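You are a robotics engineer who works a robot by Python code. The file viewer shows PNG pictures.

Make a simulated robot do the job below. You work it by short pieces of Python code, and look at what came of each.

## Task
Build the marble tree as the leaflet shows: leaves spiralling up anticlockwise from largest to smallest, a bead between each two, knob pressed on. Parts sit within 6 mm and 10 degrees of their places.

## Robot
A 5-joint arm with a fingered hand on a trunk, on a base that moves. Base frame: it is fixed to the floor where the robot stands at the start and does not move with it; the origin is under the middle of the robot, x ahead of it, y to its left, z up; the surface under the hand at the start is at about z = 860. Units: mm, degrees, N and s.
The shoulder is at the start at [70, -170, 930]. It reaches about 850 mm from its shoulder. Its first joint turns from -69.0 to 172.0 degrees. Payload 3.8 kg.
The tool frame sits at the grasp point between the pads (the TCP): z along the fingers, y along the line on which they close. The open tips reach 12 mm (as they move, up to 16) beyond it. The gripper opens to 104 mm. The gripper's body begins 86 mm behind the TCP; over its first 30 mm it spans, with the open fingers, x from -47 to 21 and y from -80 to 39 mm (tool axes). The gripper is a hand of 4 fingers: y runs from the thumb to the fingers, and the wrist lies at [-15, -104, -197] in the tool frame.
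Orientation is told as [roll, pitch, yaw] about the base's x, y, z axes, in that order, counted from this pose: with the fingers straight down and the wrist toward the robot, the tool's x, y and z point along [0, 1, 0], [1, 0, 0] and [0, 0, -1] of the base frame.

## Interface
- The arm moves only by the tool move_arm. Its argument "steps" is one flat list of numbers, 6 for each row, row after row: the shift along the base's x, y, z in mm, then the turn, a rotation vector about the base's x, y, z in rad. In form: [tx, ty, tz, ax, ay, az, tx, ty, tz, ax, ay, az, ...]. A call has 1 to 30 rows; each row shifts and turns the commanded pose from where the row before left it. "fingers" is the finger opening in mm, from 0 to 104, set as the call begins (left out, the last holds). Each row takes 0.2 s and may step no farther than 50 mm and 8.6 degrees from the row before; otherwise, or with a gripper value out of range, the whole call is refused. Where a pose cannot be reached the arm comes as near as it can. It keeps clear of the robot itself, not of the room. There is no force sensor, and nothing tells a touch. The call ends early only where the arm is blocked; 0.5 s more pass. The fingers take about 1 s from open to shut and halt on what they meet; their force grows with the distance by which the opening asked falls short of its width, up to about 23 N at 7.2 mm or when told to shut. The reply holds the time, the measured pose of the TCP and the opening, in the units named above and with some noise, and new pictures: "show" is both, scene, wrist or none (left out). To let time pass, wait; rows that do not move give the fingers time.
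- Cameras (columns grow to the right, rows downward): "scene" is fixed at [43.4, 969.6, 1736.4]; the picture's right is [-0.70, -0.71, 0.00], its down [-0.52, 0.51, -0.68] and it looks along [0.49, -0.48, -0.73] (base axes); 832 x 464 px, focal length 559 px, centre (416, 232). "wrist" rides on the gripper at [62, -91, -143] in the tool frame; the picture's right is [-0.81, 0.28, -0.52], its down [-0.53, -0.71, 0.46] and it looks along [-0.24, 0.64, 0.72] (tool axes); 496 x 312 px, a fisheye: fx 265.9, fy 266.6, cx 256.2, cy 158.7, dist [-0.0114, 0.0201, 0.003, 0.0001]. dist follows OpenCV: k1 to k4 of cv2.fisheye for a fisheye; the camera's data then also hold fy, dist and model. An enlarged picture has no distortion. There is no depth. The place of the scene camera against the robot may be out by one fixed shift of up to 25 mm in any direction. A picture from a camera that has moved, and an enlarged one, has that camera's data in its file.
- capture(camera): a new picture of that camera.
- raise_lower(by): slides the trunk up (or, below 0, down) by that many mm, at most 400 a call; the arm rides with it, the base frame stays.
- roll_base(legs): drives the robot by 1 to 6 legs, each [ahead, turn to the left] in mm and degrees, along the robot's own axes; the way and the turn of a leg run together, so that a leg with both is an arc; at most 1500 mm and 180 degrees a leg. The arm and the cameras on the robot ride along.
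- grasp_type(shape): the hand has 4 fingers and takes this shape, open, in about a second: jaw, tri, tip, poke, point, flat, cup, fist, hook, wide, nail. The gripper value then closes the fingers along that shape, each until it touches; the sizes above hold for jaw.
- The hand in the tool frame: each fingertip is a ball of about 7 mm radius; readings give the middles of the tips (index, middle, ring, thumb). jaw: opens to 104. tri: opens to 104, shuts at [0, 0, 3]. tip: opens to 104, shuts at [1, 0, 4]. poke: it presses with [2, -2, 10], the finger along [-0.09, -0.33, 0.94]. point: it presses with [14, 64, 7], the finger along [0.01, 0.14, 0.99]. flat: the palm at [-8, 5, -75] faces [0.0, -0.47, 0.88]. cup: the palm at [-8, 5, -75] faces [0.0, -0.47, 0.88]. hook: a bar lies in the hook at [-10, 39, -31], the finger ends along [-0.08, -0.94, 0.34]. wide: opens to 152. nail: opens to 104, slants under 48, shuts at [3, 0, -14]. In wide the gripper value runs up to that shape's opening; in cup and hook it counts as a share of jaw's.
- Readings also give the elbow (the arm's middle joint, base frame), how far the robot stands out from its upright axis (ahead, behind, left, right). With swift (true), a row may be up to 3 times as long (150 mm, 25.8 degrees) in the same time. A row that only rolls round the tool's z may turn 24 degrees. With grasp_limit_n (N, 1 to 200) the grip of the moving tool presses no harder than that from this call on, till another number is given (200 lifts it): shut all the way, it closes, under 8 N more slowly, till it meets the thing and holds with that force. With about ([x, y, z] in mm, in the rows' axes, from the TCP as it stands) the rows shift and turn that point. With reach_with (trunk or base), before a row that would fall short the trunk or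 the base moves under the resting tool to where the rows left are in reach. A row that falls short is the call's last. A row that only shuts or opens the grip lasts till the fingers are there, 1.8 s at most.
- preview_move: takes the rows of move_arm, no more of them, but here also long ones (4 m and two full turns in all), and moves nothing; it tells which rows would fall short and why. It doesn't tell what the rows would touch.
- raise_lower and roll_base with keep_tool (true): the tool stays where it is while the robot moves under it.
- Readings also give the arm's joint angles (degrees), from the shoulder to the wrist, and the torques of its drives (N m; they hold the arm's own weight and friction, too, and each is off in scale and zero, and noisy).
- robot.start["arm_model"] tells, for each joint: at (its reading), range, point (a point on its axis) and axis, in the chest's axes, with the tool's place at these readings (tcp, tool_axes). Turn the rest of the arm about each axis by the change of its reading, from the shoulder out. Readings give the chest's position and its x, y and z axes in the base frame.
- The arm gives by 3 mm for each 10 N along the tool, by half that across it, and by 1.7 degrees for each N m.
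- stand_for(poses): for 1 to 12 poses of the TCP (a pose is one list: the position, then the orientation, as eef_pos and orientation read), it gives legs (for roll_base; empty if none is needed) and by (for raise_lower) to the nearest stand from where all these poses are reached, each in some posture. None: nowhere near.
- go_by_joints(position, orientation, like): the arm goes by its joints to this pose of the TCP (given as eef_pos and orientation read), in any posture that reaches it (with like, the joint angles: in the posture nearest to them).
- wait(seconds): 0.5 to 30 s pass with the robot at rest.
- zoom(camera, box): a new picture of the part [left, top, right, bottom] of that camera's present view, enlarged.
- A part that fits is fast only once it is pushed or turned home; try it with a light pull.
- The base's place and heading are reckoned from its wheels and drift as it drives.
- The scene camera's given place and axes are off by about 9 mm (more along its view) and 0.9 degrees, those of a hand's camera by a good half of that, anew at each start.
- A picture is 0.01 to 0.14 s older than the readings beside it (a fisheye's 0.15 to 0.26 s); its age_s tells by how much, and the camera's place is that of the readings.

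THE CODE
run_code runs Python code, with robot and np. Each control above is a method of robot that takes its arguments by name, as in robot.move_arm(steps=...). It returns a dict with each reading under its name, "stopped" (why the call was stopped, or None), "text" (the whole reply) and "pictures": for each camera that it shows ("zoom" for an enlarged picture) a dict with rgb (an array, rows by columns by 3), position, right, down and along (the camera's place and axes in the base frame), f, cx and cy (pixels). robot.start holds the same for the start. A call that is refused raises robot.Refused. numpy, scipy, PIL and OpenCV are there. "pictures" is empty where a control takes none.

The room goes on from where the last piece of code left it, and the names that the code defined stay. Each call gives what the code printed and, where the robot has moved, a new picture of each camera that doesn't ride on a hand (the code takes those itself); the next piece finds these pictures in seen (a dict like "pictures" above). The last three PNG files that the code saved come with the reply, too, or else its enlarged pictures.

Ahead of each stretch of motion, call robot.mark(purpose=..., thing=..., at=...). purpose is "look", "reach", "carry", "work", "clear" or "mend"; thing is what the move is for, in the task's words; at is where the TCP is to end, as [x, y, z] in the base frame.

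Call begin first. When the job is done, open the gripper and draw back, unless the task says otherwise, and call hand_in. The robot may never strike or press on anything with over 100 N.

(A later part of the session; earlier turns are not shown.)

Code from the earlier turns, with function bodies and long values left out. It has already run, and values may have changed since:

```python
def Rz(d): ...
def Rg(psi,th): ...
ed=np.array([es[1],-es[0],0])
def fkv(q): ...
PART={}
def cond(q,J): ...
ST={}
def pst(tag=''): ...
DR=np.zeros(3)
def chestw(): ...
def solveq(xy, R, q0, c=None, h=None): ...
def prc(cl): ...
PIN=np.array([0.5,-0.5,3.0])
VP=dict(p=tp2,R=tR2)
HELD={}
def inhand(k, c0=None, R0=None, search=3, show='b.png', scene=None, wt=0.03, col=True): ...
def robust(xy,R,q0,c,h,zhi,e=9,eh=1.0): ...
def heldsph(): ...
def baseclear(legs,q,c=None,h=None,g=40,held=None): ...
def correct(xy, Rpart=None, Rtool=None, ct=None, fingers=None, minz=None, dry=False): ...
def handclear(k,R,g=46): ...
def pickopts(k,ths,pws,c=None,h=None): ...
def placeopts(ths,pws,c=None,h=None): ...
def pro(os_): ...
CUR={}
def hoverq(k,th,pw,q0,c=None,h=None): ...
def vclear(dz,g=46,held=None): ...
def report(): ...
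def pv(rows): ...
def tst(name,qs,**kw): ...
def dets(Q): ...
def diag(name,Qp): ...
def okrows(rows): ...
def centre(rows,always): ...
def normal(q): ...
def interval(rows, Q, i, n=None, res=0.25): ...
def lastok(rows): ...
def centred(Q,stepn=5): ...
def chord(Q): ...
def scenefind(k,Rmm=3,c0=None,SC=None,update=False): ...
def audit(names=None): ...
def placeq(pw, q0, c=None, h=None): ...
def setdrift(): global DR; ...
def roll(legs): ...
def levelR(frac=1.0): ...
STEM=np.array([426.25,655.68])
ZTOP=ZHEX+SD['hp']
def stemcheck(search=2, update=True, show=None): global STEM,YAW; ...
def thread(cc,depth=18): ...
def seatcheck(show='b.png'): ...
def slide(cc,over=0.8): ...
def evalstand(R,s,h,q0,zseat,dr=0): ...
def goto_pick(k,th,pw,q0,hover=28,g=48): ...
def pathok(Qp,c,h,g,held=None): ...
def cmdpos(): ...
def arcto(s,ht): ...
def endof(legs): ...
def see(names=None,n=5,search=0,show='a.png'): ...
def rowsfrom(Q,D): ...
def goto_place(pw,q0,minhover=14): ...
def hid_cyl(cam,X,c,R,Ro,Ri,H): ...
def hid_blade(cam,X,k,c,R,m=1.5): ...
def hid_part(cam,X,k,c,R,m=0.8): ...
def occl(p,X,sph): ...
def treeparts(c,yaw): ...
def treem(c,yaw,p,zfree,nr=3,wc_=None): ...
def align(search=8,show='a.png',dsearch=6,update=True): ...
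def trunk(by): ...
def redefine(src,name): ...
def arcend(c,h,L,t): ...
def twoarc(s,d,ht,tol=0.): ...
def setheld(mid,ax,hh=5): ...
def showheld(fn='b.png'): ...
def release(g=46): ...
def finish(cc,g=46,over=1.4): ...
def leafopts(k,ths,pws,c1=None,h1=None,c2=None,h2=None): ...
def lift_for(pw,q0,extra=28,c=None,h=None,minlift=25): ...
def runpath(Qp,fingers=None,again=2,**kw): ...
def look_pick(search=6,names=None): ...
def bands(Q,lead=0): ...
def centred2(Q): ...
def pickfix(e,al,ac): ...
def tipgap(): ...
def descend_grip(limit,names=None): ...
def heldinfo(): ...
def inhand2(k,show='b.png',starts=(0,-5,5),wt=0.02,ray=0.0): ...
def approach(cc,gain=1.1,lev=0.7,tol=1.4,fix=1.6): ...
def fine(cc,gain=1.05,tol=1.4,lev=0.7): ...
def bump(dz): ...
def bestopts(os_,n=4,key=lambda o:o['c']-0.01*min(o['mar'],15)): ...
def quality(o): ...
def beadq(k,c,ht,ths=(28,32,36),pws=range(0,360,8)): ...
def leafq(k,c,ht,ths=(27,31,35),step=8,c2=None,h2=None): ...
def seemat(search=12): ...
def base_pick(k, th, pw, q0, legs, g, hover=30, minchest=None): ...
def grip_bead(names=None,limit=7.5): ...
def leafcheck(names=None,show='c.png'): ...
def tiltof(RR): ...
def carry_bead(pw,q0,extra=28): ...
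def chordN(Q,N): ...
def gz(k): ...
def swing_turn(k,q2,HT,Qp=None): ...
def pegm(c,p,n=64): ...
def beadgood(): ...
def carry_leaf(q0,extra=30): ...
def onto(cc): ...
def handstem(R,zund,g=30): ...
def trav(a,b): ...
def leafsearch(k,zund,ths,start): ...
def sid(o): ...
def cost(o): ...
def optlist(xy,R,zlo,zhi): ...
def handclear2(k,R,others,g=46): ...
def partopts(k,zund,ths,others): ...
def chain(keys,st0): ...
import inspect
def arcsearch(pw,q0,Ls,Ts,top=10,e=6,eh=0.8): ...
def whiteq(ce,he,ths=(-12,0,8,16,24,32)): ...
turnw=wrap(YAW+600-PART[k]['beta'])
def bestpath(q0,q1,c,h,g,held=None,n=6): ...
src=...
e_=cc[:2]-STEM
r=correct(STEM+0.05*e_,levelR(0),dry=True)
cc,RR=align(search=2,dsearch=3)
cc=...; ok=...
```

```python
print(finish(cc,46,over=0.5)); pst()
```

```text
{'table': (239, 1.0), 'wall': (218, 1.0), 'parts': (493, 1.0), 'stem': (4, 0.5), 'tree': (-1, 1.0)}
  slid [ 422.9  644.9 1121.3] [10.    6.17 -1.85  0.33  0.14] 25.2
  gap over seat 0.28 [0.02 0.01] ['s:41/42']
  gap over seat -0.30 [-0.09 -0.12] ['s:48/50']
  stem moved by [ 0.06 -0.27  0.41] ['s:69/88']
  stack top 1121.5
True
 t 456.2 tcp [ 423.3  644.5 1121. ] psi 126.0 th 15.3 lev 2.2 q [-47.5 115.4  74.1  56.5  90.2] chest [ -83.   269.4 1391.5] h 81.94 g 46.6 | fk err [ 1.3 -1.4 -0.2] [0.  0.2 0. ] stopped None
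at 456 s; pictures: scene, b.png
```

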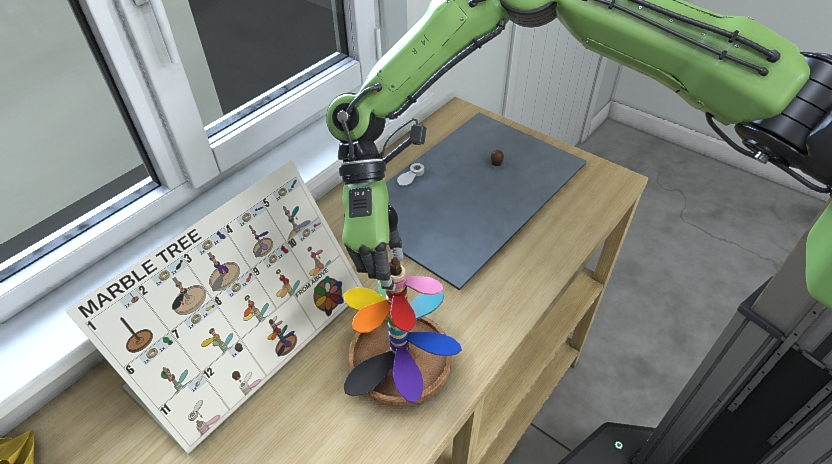

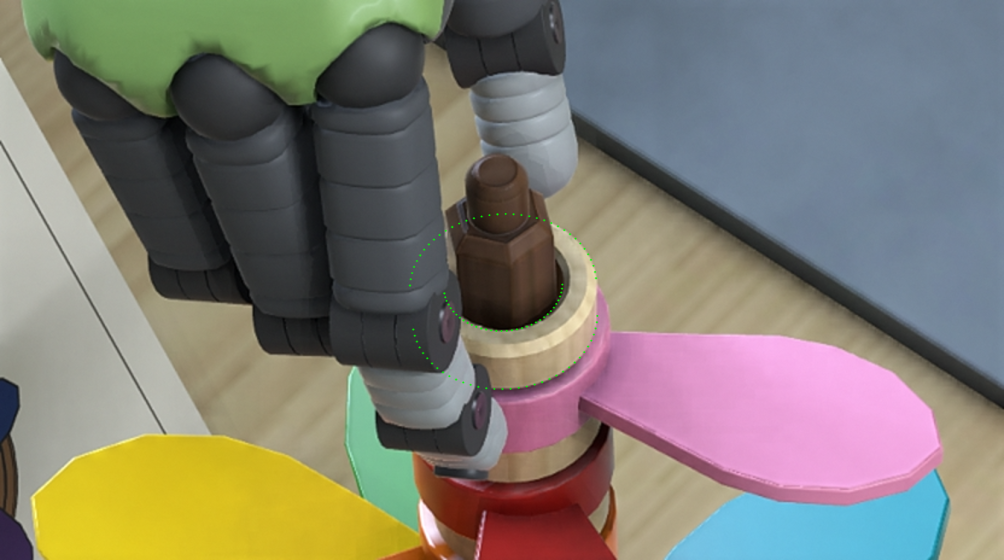

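```python
res=[]; k='white'
for L in (100,110,120,130):
    for T in (-11,-10,-9,-8,-7,-6):
        ce,he=endof([[L,T]])
        if ce@ed>11: continue
        for th in (26,29,32,35):
            CUR['th']=th
            for pw in (330,333,336,339):
                R=Rg(pw,th); t=np.r_[PART[k]['p'],gz(k)]-R@PIN; q,dz=solveq(t[:2],R,np.array([-44,65,35,7,158.]),ce,he)
                R2=Rg((pw+turnw)%360,th-1.5); t2=np.r_[STEM,ZTOP+10]-R2@PIN; q2,dz2=solveq(t2[:2],R2,np.array([-55,128,75,77,83.]),ce,he)
                if q is None or q2 is None: continue
                cs=[]
                for qq in (q,q2):
                    dq,dzz=cond(qq[None],fkv(qq[None])[3]); cs.append(round(float(dq.max()/9+dzz[0]/25),2))
                r1=robust(t[:2],R,q,ce,he,t[2]+25,e=4,eh=.7)[0]; r2=robust(t2[:2],R2,q2,ce,he,t2[2]+20,e=4,eh=.7)[0]
                res.append((float(r1),float(r2),cs,L,T,th,pw,q.round().tolist(),round(t[2]-dz),q2.round().tolist(),round(t2[2]-dz2)))
res.sort(key=lambda x:-min(x[0],x[1],8)+2*sum(x[2]))
for r in res[:14]: print(r)
```

```text
(11.5, 8.3, [1.15, 1.17], 130, -11, 29, 333, [-46.0, 67.0, 39.0, 6.0, 159.0], 1337, [-55.0, 129.0, 79.0, 73.0, 80.0], 1423)
(9.3, 8.1, [1.2, 1.12], 110, -8, 29, 333, [-47.0, 66.0, 37.0, 7.0, 161.0], 1335, [-56.0, 127.0, 75.0, 75.0, 80.0], 1424)
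(13.2, 8.4, [1.08, 1.26], 120, -11, 26, 339, [-49.0, 70.0, 40.0, 10.0, 157.0], 1322, [-55.0, 132.0, 78.0, 73.0, 75.0], 1419)
(13.3, 8.1, [1.22, 1.14], 110, -6, 35, 330, [-31.0, 59.0, 19.0, 16.0, 152.0], 1355, [-56.0, 124.0, 71.0, 81.0, 86.0], 1410)
(8.8, 9.0, [1.12, 1.24], 120, -11, 26, 336, [-52.0, 71.0, 43.0, 6.0, 162.0], 1323, [-54.0, 131.0, 79.0, 72.0, 77.0], 1419)
(10.1, 9.4, [1.16, 1.22], 120, -10, 29, 333, [-46.0, 67.0, 39.0, 6.0, 160.0], 1335, [-54.0, 129.0, 77.0, 74.0, 81.0], 1416)
(16.0, 8.4, [1.21, 1.17], 130, -9, 35, 330, [-30.0, 59.0, 21.0, 15.0, 150.0], 1360, [-56.0, 127.0, 75.0, 79.0, 85.0], 1412)
(8.0, 8.8, [1.22, 1.17], 100, -7, 29, 333, [-47.0, 67.0, 37.0, 7.0, 162.0], 1333, [-55.0, 127.0, 73.0, 76.0, 81.0], 1417)
(12.1, 8.7, [1.09, 1.32], 110, -10, 26, 339, [-50.0, 70.0, 39.0, 9.0, 158.0], 1320, [-55.0, 132.0, 76.0, 75.0, 76.0], 1413)
(11.8, 8.6, [1.3, 1.11], 110, -7, 32, 330, [-40.0, 62.0, 30.0, 8.0, 158.0], 1349, [-56.0, 125.0, 73.0, 77.0, 84.0], 1419)
(13.1, 7.9, [1.29, 1.07], 120, -8, 32, 330, [-39.0, 62.0, 30.0, 9.0, 157.0], 1351, [-56.0, 125.0, 75.0, 76.0, 83.0], 1426)
(14.3, 8.4, [1.17, 1.25], 120, -10, 29, 336, [-44.0, 67.0, 36.0, 10.0, 156.0], 1333, [-55.0, 130.0, 77.0, 76.0, 79.0], 1415)
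(15.5, 7.9, [1.17, 1.2], 130, -11, 29, 336, [-44.0, 66.0, 36.0, 11.0, 155.0], 1335, [-56.0, 131.0, 78.0, 74.0, 78.0], 1422)
(14.0, 9.1, [1.27, 1.15], 130, -10, 32, 330, [-39.0, 63.0, 33.0, 8.0, 156.0], 1352, [-55.0, 127.0, 77.0, 75.0, 84.0], 1419)
at 456 s; pictures: none, as the robot has not moved
```

```python
k='white'; CUR['th']=29; legs=[[120,-9.6]]; ce,he=endof(legs)
q1,zc=hoverq(k,29,335,np.array([-45,67,37,9,157.]),ce,he); c,h=chestw(); zfree=c[2]+(ZTOP+38-VP['p'][2]); print(q1.round(1),zc,zfree)
cl=baseclear(legs,ST['q'],np.r_[c[:2],zfree],h,g=46); prc(cl); vclear(zfree-c[2],46)
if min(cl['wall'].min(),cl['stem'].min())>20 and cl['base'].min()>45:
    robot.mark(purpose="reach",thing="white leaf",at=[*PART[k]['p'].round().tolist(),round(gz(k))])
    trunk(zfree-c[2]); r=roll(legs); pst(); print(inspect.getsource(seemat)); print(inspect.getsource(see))
```

```text
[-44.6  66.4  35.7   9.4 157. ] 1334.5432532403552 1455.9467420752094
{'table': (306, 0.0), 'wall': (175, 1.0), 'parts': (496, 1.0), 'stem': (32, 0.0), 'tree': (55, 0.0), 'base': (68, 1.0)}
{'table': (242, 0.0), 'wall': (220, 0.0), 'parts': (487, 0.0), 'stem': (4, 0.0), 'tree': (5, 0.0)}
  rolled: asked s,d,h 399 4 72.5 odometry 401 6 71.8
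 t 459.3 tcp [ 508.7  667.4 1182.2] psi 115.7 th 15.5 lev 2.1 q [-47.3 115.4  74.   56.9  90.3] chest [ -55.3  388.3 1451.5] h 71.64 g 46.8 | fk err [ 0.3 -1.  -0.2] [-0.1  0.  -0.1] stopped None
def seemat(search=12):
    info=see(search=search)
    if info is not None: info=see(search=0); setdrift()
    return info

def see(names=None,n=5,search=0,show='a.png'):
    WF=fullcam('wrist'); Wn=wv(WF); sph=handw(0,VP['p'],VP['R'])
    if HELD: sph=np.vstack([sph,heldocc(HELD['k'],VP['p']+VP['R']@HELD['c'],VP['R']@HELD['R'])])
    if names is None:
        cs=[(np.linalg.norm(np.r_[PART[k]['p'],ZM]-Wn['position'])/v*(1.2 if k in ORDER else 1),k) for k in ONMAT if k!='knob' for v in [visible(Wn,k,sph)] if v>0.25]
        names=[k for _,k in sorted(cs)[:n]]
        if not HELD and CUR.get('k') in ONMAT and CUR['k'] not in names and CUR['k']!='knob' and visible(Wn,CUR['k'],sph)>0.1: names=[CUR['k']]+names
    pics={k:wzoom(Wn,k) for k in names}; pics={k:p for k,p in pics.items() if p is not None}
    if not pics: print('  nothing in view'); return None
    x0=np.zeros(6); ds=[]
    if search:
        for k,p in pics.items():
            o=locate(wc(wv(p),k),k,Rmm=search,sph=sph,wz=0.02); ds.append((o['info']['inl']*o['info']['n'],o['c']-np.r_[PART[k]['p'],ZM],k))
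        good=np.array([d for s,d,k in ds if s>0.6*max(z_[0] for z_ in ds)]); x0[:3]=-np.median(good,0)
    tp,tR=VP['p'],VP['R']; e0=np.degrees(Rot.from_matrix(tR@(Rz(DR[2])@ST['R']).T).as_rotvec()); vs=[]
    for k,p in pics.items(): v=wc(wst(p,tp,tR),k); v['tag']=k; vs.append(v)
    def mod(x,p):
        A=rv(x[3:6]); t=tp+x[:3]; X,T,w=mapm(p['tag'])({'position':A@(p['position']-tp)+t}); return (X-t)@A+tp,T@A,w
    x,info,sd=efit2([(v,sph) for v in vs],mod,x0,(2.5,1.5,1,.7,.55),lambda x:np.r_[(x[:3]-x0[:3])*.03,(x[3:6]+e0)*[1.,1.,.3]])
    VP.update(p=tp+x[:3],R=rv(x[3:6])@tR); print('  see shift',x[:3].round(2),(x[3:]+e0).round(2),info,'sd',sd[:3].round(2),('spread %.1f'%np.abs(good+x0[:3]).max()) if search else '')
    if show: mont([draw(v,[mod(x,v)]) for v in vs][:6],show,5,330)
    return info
at 459 s; pictures: scene
```

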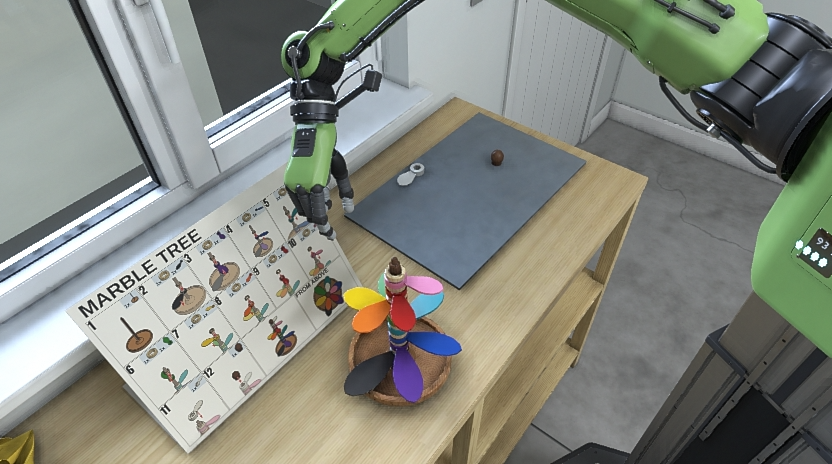

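```python
k='white'; q1,zc=hoverq(k,29,335,q1); c,h=chestw(); print(q1.round(1),'hover',c[2]-zc)
R2=Rg((335+turnw)%360,27.5); t2=np.r_[STEM,ZTOP+10]-R2@PIN; q2,dz2=solveq(t2[:2],R2,np.array([-55,128,75,77,83.])); print(q2.round(1),t2[2]-dz2,cond(q2[None],fkv(q2[None])[3]))
Qb=bestpath(ST['q'],q1,c,h,48,n=5); p_=fkv(Qb[::12])[0]; print((p_@Rz(h).T+c).round())
```

```text
[-44.8  66.9  36.8   8.8 157. ] hover 117.58900515271807
[-55.1 130.1  77.2  75.   79.2] 1415.7685560955745 (array([[2.34078591, 1.45740229, 2.22088637, 2.77758534, 2.15239285]]), array([23.28337714]))
[(20, 531), (20, 531), (21, 531), (21, 533), (21, 533)]
{'table': (121, 1.0), 'wall': (35, 1.0), 'parts': (108, 1.0), 'stem': (79, 0.0), 'tree': (86, 0.01)}
[[ 513.  680. 1183.]
 [ 541.  653. 1161.]
 [ 566.  622. 1139.]
 [ 591.  589. 1118.]
 [ 615.  556. 1100.]
 [ 639.  524. 1084.]
 [ 661.  488. 1068.]
 [ 681.  447. 1053.]
 [ 699.  403. 1039.]
 [ 717.  361. 1028.]
 [ 736.  326. 1020.]
 [ 753.  298. 1012.]
 [ 768.  273. 1004.]]
at 459 s; pictures: none, as the robot has not moved
```

```python
ok=runpath(Qb,fingers=48); pst()
if ok:
    see(['white'],search=14); setdrift(); e,al,ac=report(); cl=vclear(-e[2],48)
```

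```text
moved 21 rows [ 1.   2.  -1.2] ['mean -0.8 slope 1.0 sd 0.9 chord -0.14 Nz -0.4'] q err [-0.1  0.   0.2 -0.3  0.3]
 t 463.9 tcp [ 766.4  247.6 1000.5] psi -25.4 th 29.1 lev -0.0 q [-44.9  66.9  37.    8.5 157.3] chest [ -55.9  385.9 1453. ] h 71.63 g 48.4 | fk err [ 0.4 -1.  -0.2] [-0.  -0.1  0.1] stopped None
  see shift [ 1.05  0.79 -0.89] [-0.09  0.03  0.66] ['white:111/111'] sd [0.64 0.62 0.59] spread 0.0
  drift [8.92 7.7  0.43] base s,d,h 396 5 72.1 residual [ 0.1 -0.3 -0.9]
  pinch - part [  0.54  -1.69 117.47] along closing line 1.2 across -1.3 level 0.0
{'table': (5, 1.0), 'wall': (25, 0.33), 'parts': (6, 1.0), 'stem': (324, 1.0), 'tree': (292, 1.0)}
at 464 s; pictures: scene, a.png
```

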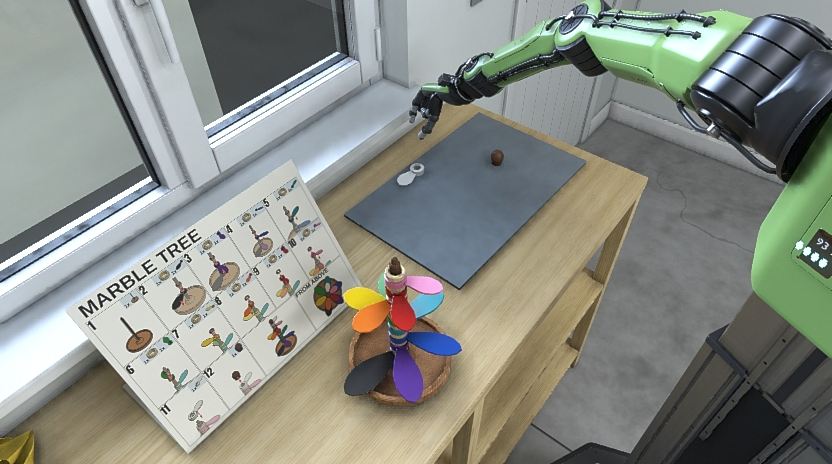

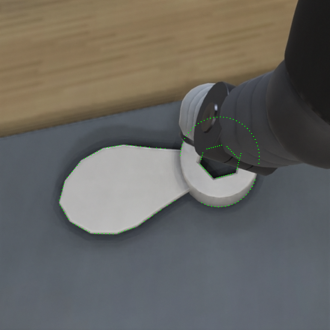

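```python
trunk(-e[2]+24); pst(); e,al,ac=look_pick(search=4,names=['white']); cl=vclear(-e[2],48)
```

```text
t 465.5 tcp [765.4 248.8 907.6] psi -25.3 th 29.1 lev 0.1 q [-44.6  66.8  36.9   8.4 156.9] chest [ -57.   385.9 1360.6] h 71.63 g 48.4 | fk err [-0.2 -0.2 -1. ] [0.  0.  0.1] stopped None
  see shift [1.77 1.81 0.72] [-0.03  0.02 -0.04] ['white:106/106'] sd [0.32 0.18 0.48] spread 0.0
  drift [10.14  7.98  0.44] base s,d,h 397 5 72.1 residual [ 1.3  0.4 -1.1]
  target vs map [0.  0.  0.1] on mat [0.1 0. ] yaw 0.0 {'n': 107, 'inl': 1.0, 'med': 0.076}
  pinch - part [ 2.25  0.1  24.72] along closing line 2.0 across 1.0 level 0.1
{'table': (5, 1.0), 'wall': (26, 0.0), 'parts': (6, 1.0), 'stem': (324, 1.0), 'tree': (292, 1.0)}
at 466 s; pictures: scene, a.png, b.png
```

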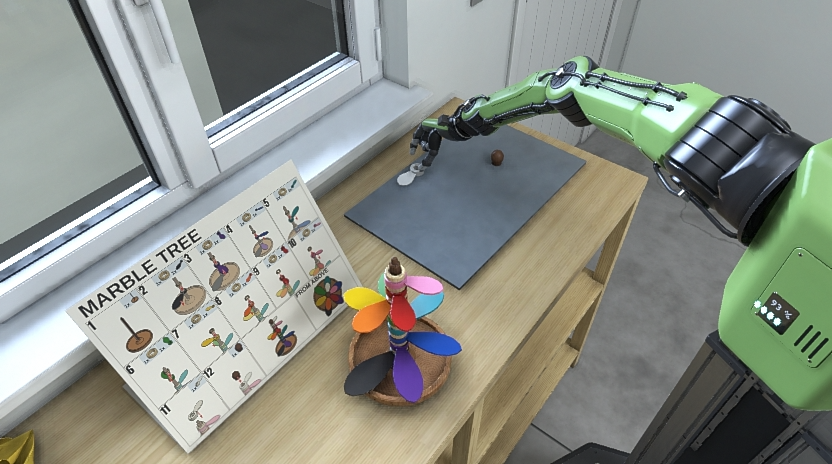

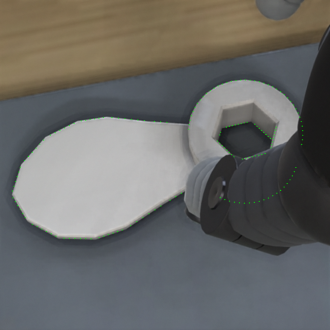

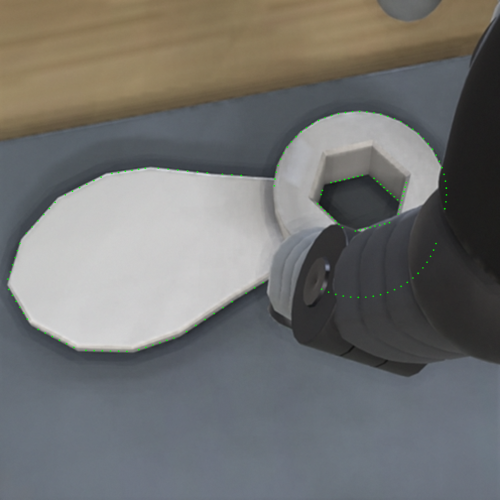

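```python
ok=descend_grip(16,['white']); print(ok); pst()
if ok:
    q2,zc,Rt=placeq(None,np.array([-55,130,77,75,79.])); print(q2.round(1),zc,cond(q2[None],fkv(q2[None])[3]))
```

```text
pinch - part [ 2.25  0.1  24.72] along closing line 2.0 across 1.0 level 0.1
  see shift [-0.46 -1.53 -0.76] [-0.1  -0.06 -0.18] ['white:114/114'] sd [0.31 0.1  0.49] spread 0.0
  pinch - part [ 1.8  -1.43 -1.46] along closing line 2.2 across -0.5 level 0.1
  width 31.2 tips gap 29.9 [[-0.1, 22.1, 3.8], [-0.8, -21.8, 3.0]]
  in hand white middle [-0.62  0.94  6.01] axis [ 0.487  0.009 -0.874] change [ 0.43 -0.25 -0.64  0.25  0.51  4.69] world c [776.4 263.4 868.2] tilt [ 0.4 -0.1] yaw 101.2 {'n': 128, 'inl': 0.99, 'med': 0.055}
  tip heights over the underside (index, thumb) [9.4 9.3] across [-0.6 -1.6]
True
 t 468.2 tcp [766.6 248.1 880.9] psi -25.3 th 29.1 lev -0.1 q [-45.2  67.1  37.1   8.6 157.5] chest [ -55.9  385.4 1332. ] h 71.63 g 31.2 | fk err [ 0.2 -0.1 -0.1] [ 0.1 -0.   0.1] stopped None
[-51.8 128.1  77.1  76.4  84.8] 1395.6202201318636 (array([[2.7081443 , 1.48449301, 2.23496928, 3.00646615, 2.38063511]]), array([26.62474272]))
at 468 s; pictures: scene, b.png
```

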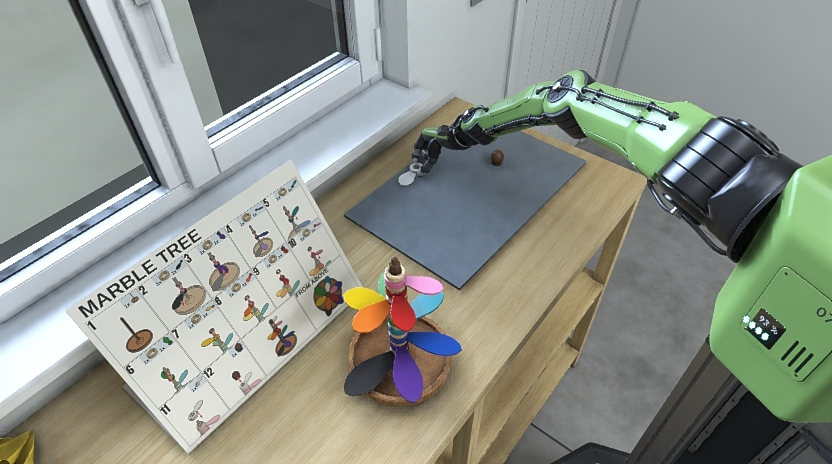

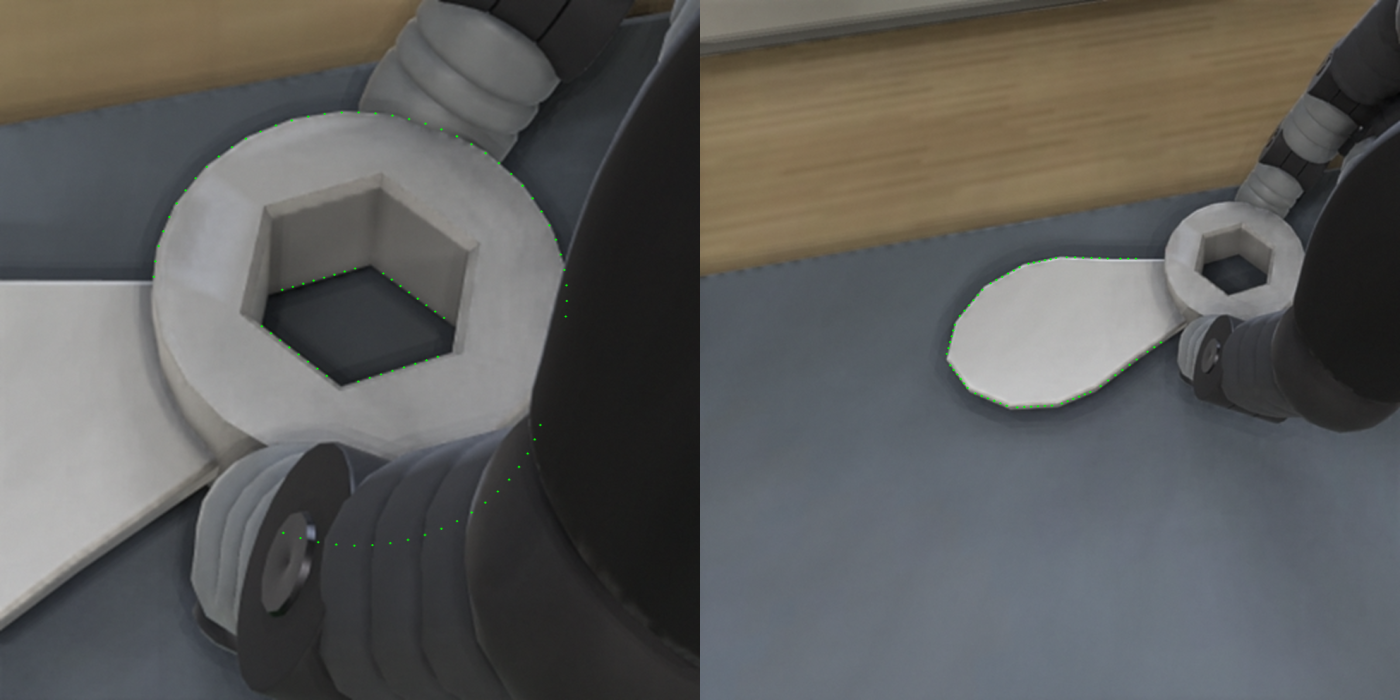

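```python
q2=lift_for(None,q2,extra=36); old=HELD['R'][:,2].copy()
inhand('white',search=2,wt=0.05,wz=0.3); heldinfo(); print('tilt change',np.degrees(np.linalg.norm(old-HELD['R'][:,2])),tipgap())
q2,zc,Rt=placeq(None,q2); c,h=chestw(); print(q2.round(1),'hover',c[2]-zc)
Qb=bestpath(ST['q'],q2,c,h,34,heldsph(),n=5); p_=fkv(Qb[::12])[0]; print((p_@Rz(h).T+c).round())
```

```text
place q [-51.8 128.1  77.1  76.4  84.8] chest 1396 now 1332
  lifted 100, tips gap 31.7
  in hand white middle [-0.2   0.56  6.15] axis [ 0.471 -0.01  -0.882] change [-0.03 -0.01  0.08  0.47 -1.39  1.84] world c [776.4 264.  967.9] tilt [-1.  -0.6] yaw 103.1 {'n': 113, 'inl': 0.99, 'med': 0.085}
  tip heights over the underside (index, thumb) [10.2 10.6] across [-0.3 -1.3]
tilt change 1.4603211531637224 31.700000000000003
[-52.7 127.6  78.4  72.5  85. ] hover 22.99881655991021
[(23, 585), (23, 585), (23, 585), (23, 585), (23, 585)]
{'table': (83, 0.0), 'wall': (32, 0.0), 'parts': (160, 0.0), 'stem': (12, 1.0), 'tree': (37, 1.0)}
[[ 774.  262.  982.]
 [ 750.  294.  984.]
 [ 722.  326.  991.]
 [ 695.  359. 1005.]
 [ 671.  397. 1023.]
 [ 646.  439. 1044.]
 [ 618.  483. 1069.]
 [ 587.  524. 1099.]
 [ 555.  560. 1133.]
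 [ 526.  588. 1164.]
 [ 499.  612. 1184.]
 [ 471.  634. 1191.]
 [ 441.  652. 1188.]]
at 470 s; pictures: scene, b.png
```

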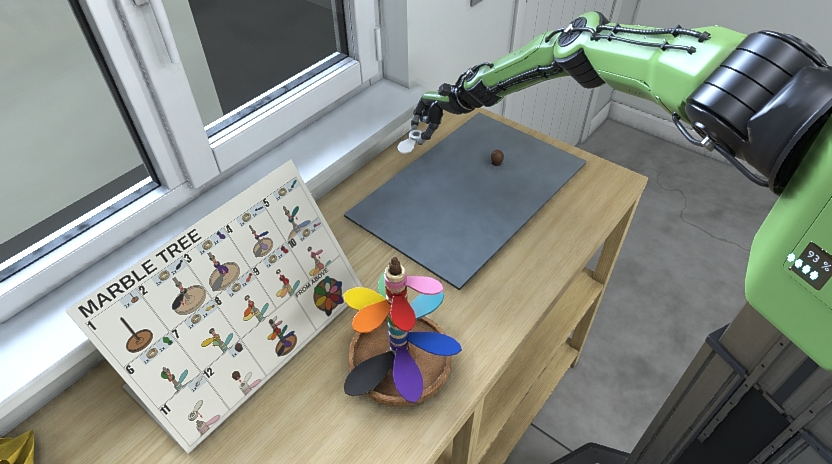

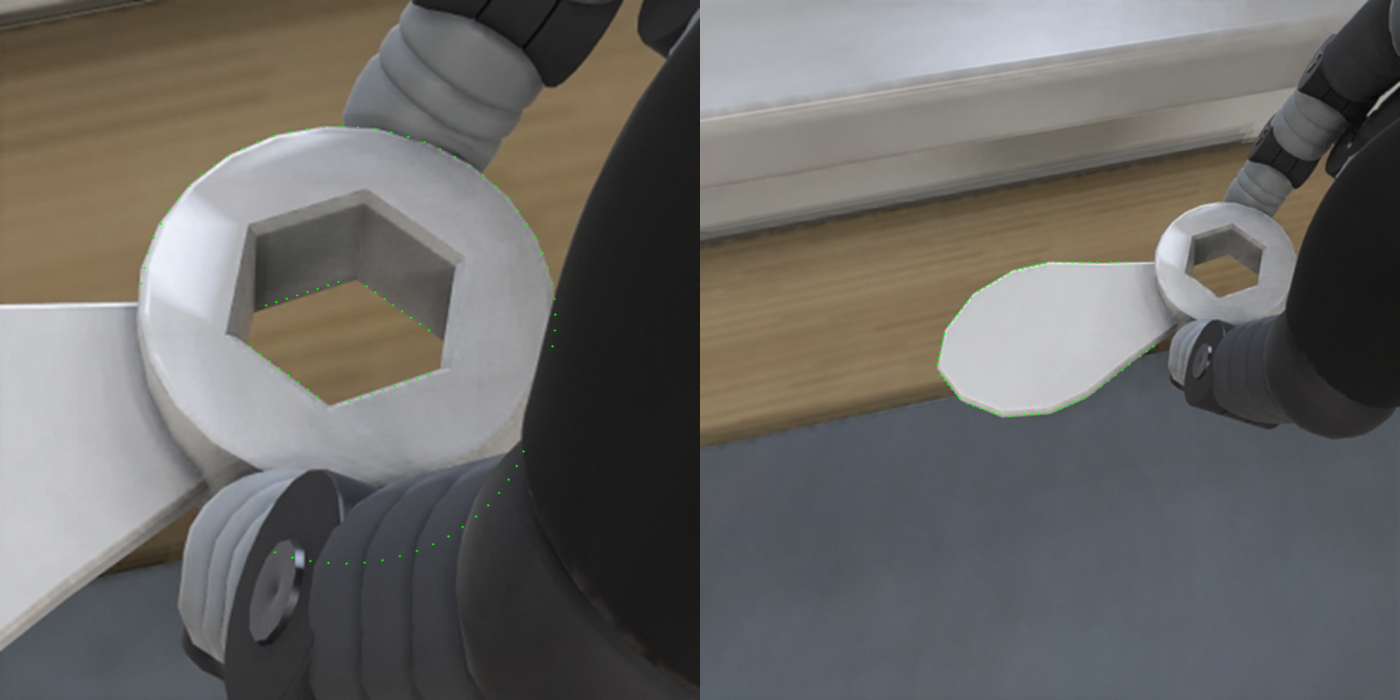

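```python
ok=runpath(Qb); pst()
if ok:
    inhand('white',search=3,wt=0.05,wz=0.3,show=None); cc,RR=align(search=8); heldinfo()
```

```text
moved 24 rows [-0.3 -0.3 -0.2] ['mean 0.4 slope 0.6 sd 0.6 chord -0.19 Nz -0.3'] q err [ 0.2 -0.3  0.   0.4 -0.1]
 t 475.7 tcp [ 421.4  646.5 1183.4] psi 140.0 th 28.3 lev -0.3 q [-52.5 127.3  78.4  72.9  84.9] chest [ -56.5  386.2 1432.4] h 71.63 g 29.1 | fk err [-0.2  0.2  0. ] [-0.1 -0.1  0.1] stopped None
  in hand white middle [0.17 1.09 6.82] axis [ 0.485  0.008 -0.874] change [-0.5   0.35 -0.41  0.05 -1.38 -1.14] world c [ 423.8  655.7 1170.5] tilt [-1.1 -0. ] yaw -92.6 {'n': 121, 'inl': 0.98, 'med': 0.092}
  align: search [-2.7 -0.2  0.2] (426/375) hand shift [-0.6  2.9  1.7] [ 0.19  0.46 -0.16] in-hand change [ 0.1 -0.4 -0.7] [ 1.1 -0.3 -0.7] ['shub:49/52', 'whub:51/54', 'wstem:114/132', 'sblade:65/66', 'wblade:65/66']
  part - stem xy [-2.13  2.82] underside over peg top 24.2 tilt [-1.4 -1.1] yaw off -1.7 sd [0.17 0.18 0.25 0.21 0.32]
  tip heights over the underside (index, thumb) [9.4 8.9] across [-0.4 -0.6]
at 476 s; pictures: scene, a.png
```

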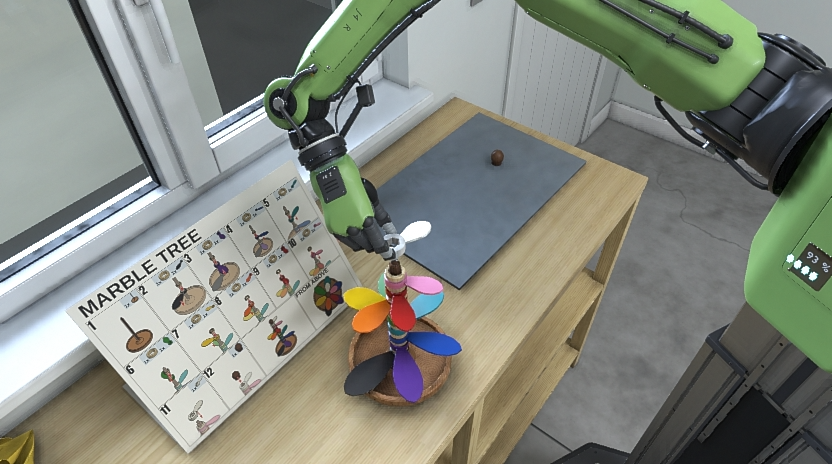

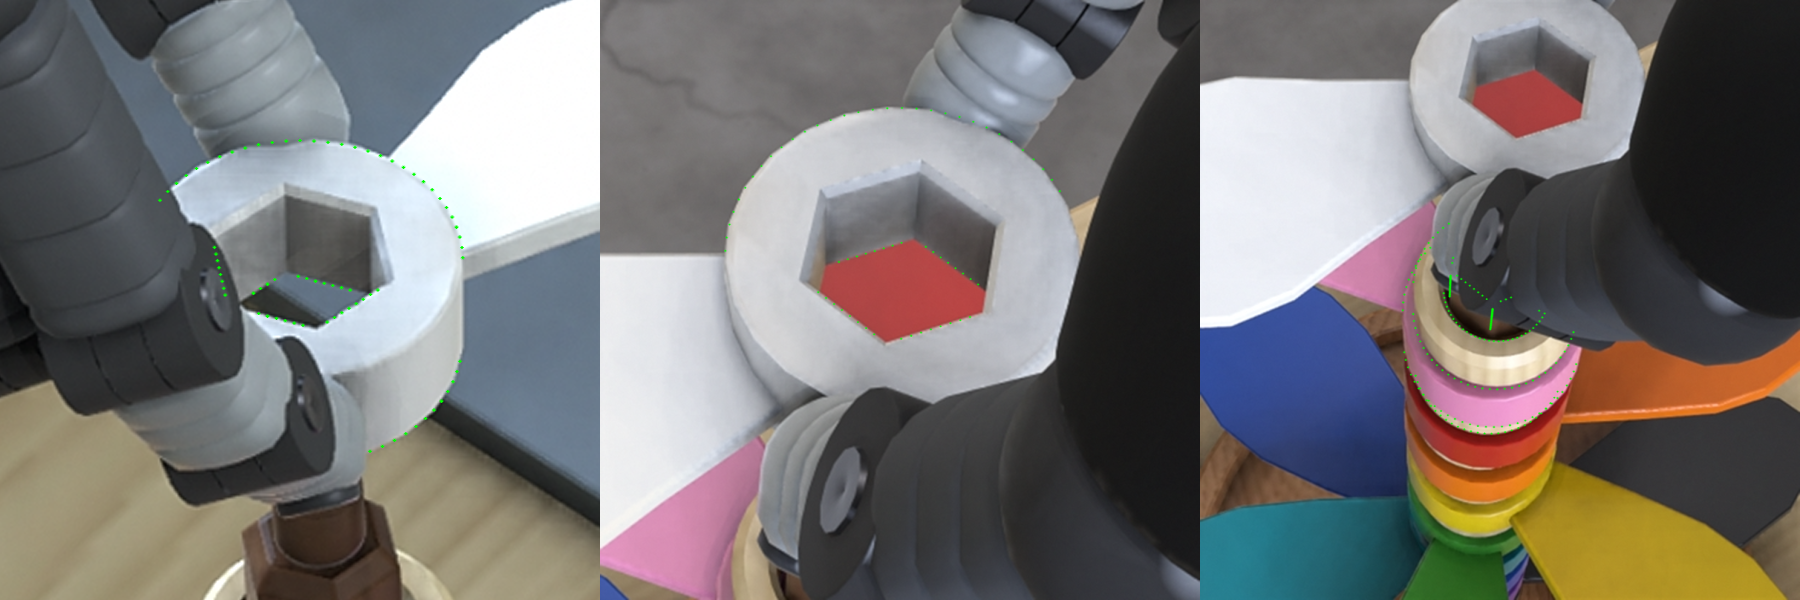

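```python
setdrift(); ok=correct(STEM,levelR(0.85),minz=-(cc[2]-ZTOP-2))
if ok:
    c_=VP['p']+VP['R']@HELD['c']; cc,RR=align(search=3,dsearch=4,show=None)
    if np.linalg.norm(cc[:2]-STEM)<2.8:
        trunk(-(cc[2]-ZTOP+3)); cc,RR=align(search=3,dsearch=4); pst()
```

```text
drift [9.42 9.78 0.36] base s,d,h 399 6 72.0 residual [-0.8  1.7  1.7]
  correct by [ 2.32 -2.55] [-1.   1.2  1.5] dz 10.5 q [-52.6 128.   76.6  76.6  84.9] margin 13.4
  moved 2 rows [0. 0. 0.] [] q err [-0.1  0.2 -0.2  0.1 -0.1]
  align: search [-1.6  0.9  0.4] (432/410) hand shift [0.6 0.6 0.8] [ 0.25  0.12 -0.28] in-hand change [-0.   0.1  0.3] [-0.  -0.1  0.2] ['shub:46/47', 'whub:51/53', 'wstem:126/144', 'sblade:66/66', 'wblade:65/66']
  part - stem xy [0.32 0.56] underside over peg top 35.4 tilt [-0.3 -0.2] yaw off -0.1 sd [0.2  0.21 0.28 0.21 0.31]
  align: peg at -0.7 (62 of 125) search [-0.7 -0.3 -0.6] (471/183) hand shift [-0.2  0.1 -0.2] [ 0.29  0.15 -0.1 ] in-hand change [-0.5 -0.4 -0.4] [0.  0.7 1.2] ['shub:34/37', 'whub:46/47', 'wstem:64/69', 'sblade:65/66', 'wblade:7/7', 'wpeg:25/25']
  part - stem xy [0.85 0.9 ] underside over peg top -3.1 tilt [ 0.4 -0.2] yaw off 1.1 sd [0.08 0.12 0.12 0.28 0.35]
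 t 478.1 tcp [ 424.6  642.6 1157.2] psi 141.7 th 29.7 lev 0.0 q [-52.8 128.1  76.5  76.6  84.7] chest [ -56.7  385.  1397.3] h 71.63 g 28.9 | fk err [ 0.4  0.1 -0.9] [-0.1 -0.   0.1] stopped None
at 478 s; pictures: scene, a.png
```

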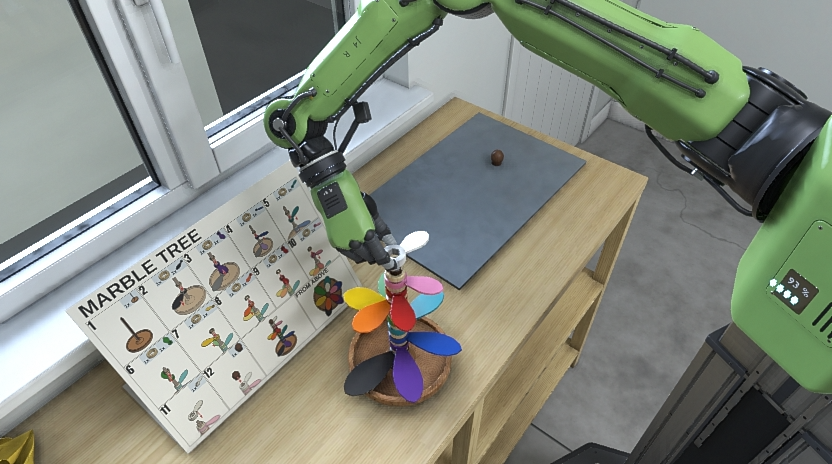

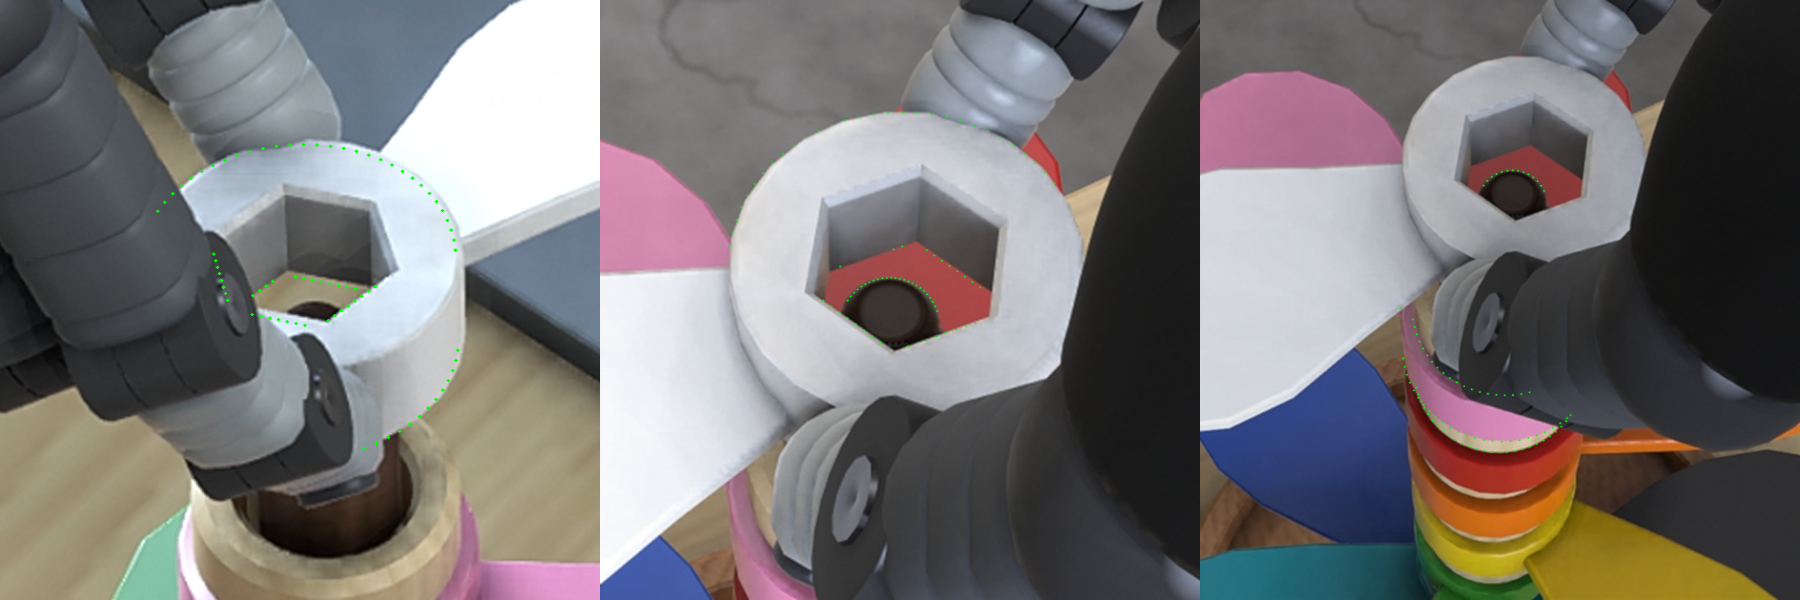

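```python
cc,RR=align(search=3,dsearch=3); heldinfo()
```

```text
align: peg at -0.0 (124 of 135) search [-0.  -0.3 -0. ] (745/181) hand shift [ 0.4 -0.4  0.9] [ 0.4   0.22 -1.03] in-hand change [-0.3  0.5  0.7] [ 0.7 -0.   0.6] ['shub:36/44', 'whub:48/49', 'wstem:66/73', 'sblade:64/66', 'wblade:59/66', 'wpeg:22/27']
  part - stem xy [0.75 0.85] underside over peg top -3.0 tilt [ 0.4 -1. ] yaw off 1.7 sd [0.08 0.11 0.12 0.26 0.35]
  tip heights over the underside (index, thumb) [10.  10.1] across [ 0.  -1.9]
at 478 s; pictures: a.png
```

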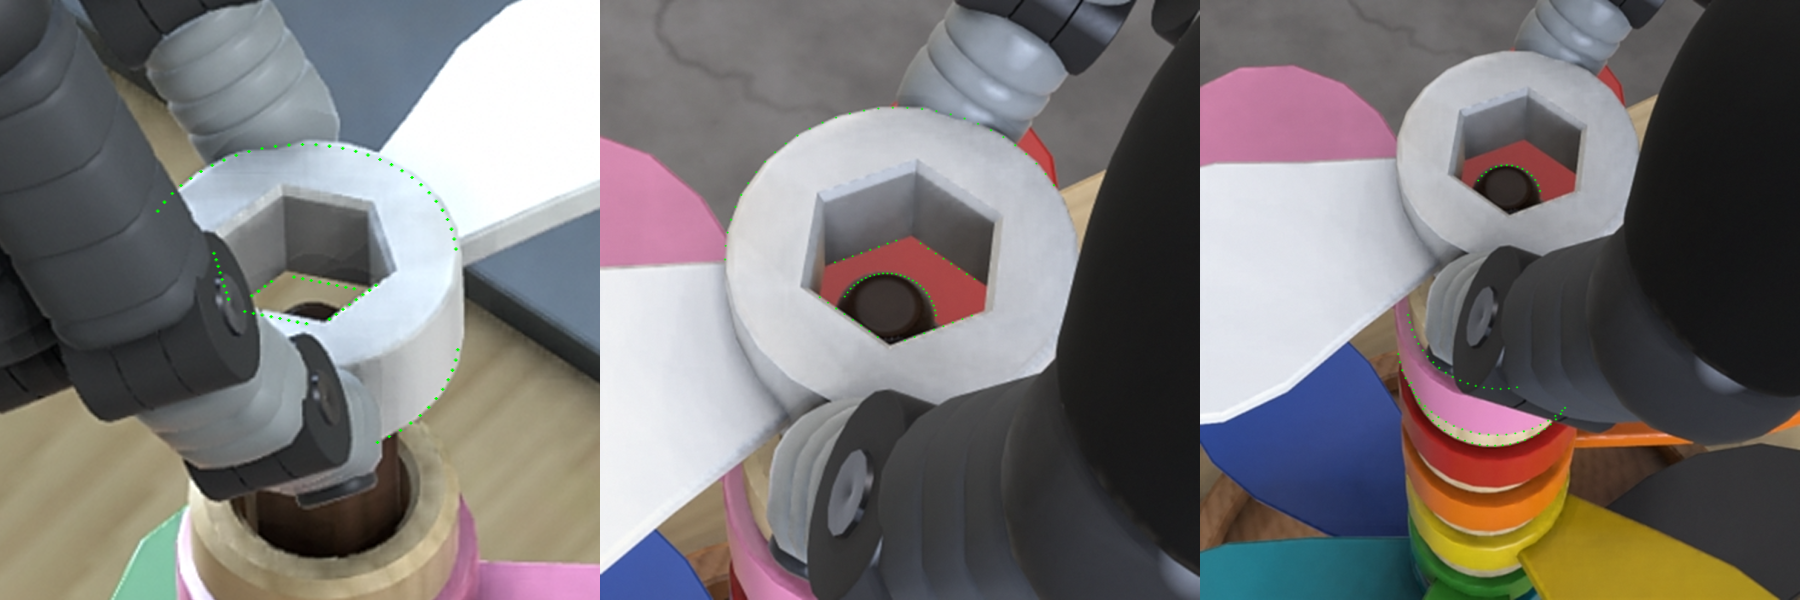

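```python
VP['R']=Rz(DR[2])@ST['R']
inhand('white',search=2,wt=0.05,wz=0.3,show=None)
c_=VP['p']+VP['R']@HELD['c']; VP['p']=VP['p']+np.r_[STEM+[0.2,0.2],ZTOP-2.8]-c_
cc,RR=align(search=0,dsearch=2); heldinfo()
```

```text
in hand white middle [-0.71  1.11  7.08] axis [ 0.493 -0.012 -0.87 ] change [-0.39  0.32 -0.37 -0.23  0.44  0.3 ] world c [ 426.4  656.7 1145.3] tilt [ 0.6 -0.3] yaw -88.6 {'n': 115, 'inl': 0.97, 'med': 0.067}
  align: peg at -0.2 (48 of 125) search [-0.2 -0.2  0.6] (413/228) hand shift [ 0.5  0.6 -0.3] [ 0.41  0.17 -1.1 ] in-hand change [ 0.  -0.1 -0.1] [ 0.6 -0.1 -1.3] ['shub:33/38', 'whub:48/49', 'wstem:60/72', 'sblade:64/66', 'wblade:63/66', 'wpeg:24/27']
  part - stem xy [0.74 0.87] underside over peg top -3.0 tilt [ 0.5 -0.9] yaw off 1.7 sd [0.08 0.11 0.12 0.26 0.35]
  tip heights over the underside (index, thumb) [10.3 10.4] across [-0.  -1.9]
at 478 s; pictures: a.png
```

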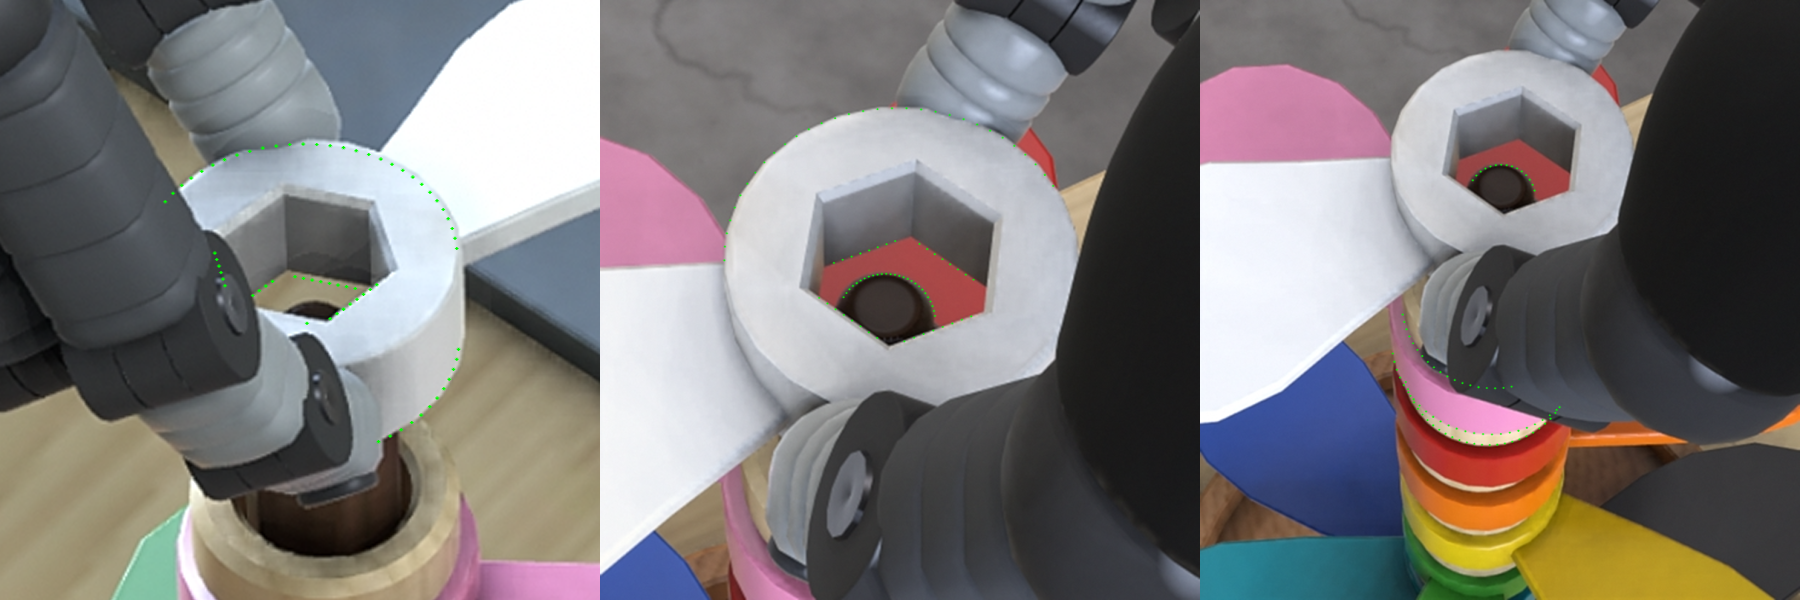

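```python
ok,cc=thread(cc,depth=10); heldinfo(); pst()
```

```text
align: peg at 0.8 (43 of 160) search [ 1.1 -0.6  0.5] (314/162) hand shift [-0.1 -0.6 -1.8] [ 0.24  0.05 -0.16] in-hand change [ 0.9 -0.6 -0.6] [-0.4 -0.5 -1.6] ['shub:45/46', 'whub:45/48', 'wstem:44/55', 'sblade:66/66', 'wblade:66/66', 'wpeg:24/27']
  part - stem xy [ 0.77 -0.55] underside over peg top -22.1 tilt [-0.1 -0.5] yaw off 0.2 sd [0.07 0.09 0.1  0.21 0.33]
  threaded slip 1.2 tilt 0.5 [12.14  4.68 -2.1   0.56  0.08]
  tip heights over the underside (index, thumb) [ 9.6 10. ] across [-0.5 -0.8]
 t 479.1 tcp [ 424.1  643.7 1138.1] psi 141.7 th 29.7 lev 0.1 q [-52.6 128.2  76.5  76.7  84.8] chest [ -55.7  385.8 1375.4] h 71.63 g 28.9 | fk err [-0.9 -0.5  0.3] [-0.1  0.1  0.1] stopped None
at 479 s; pictures: scene, a.png
```

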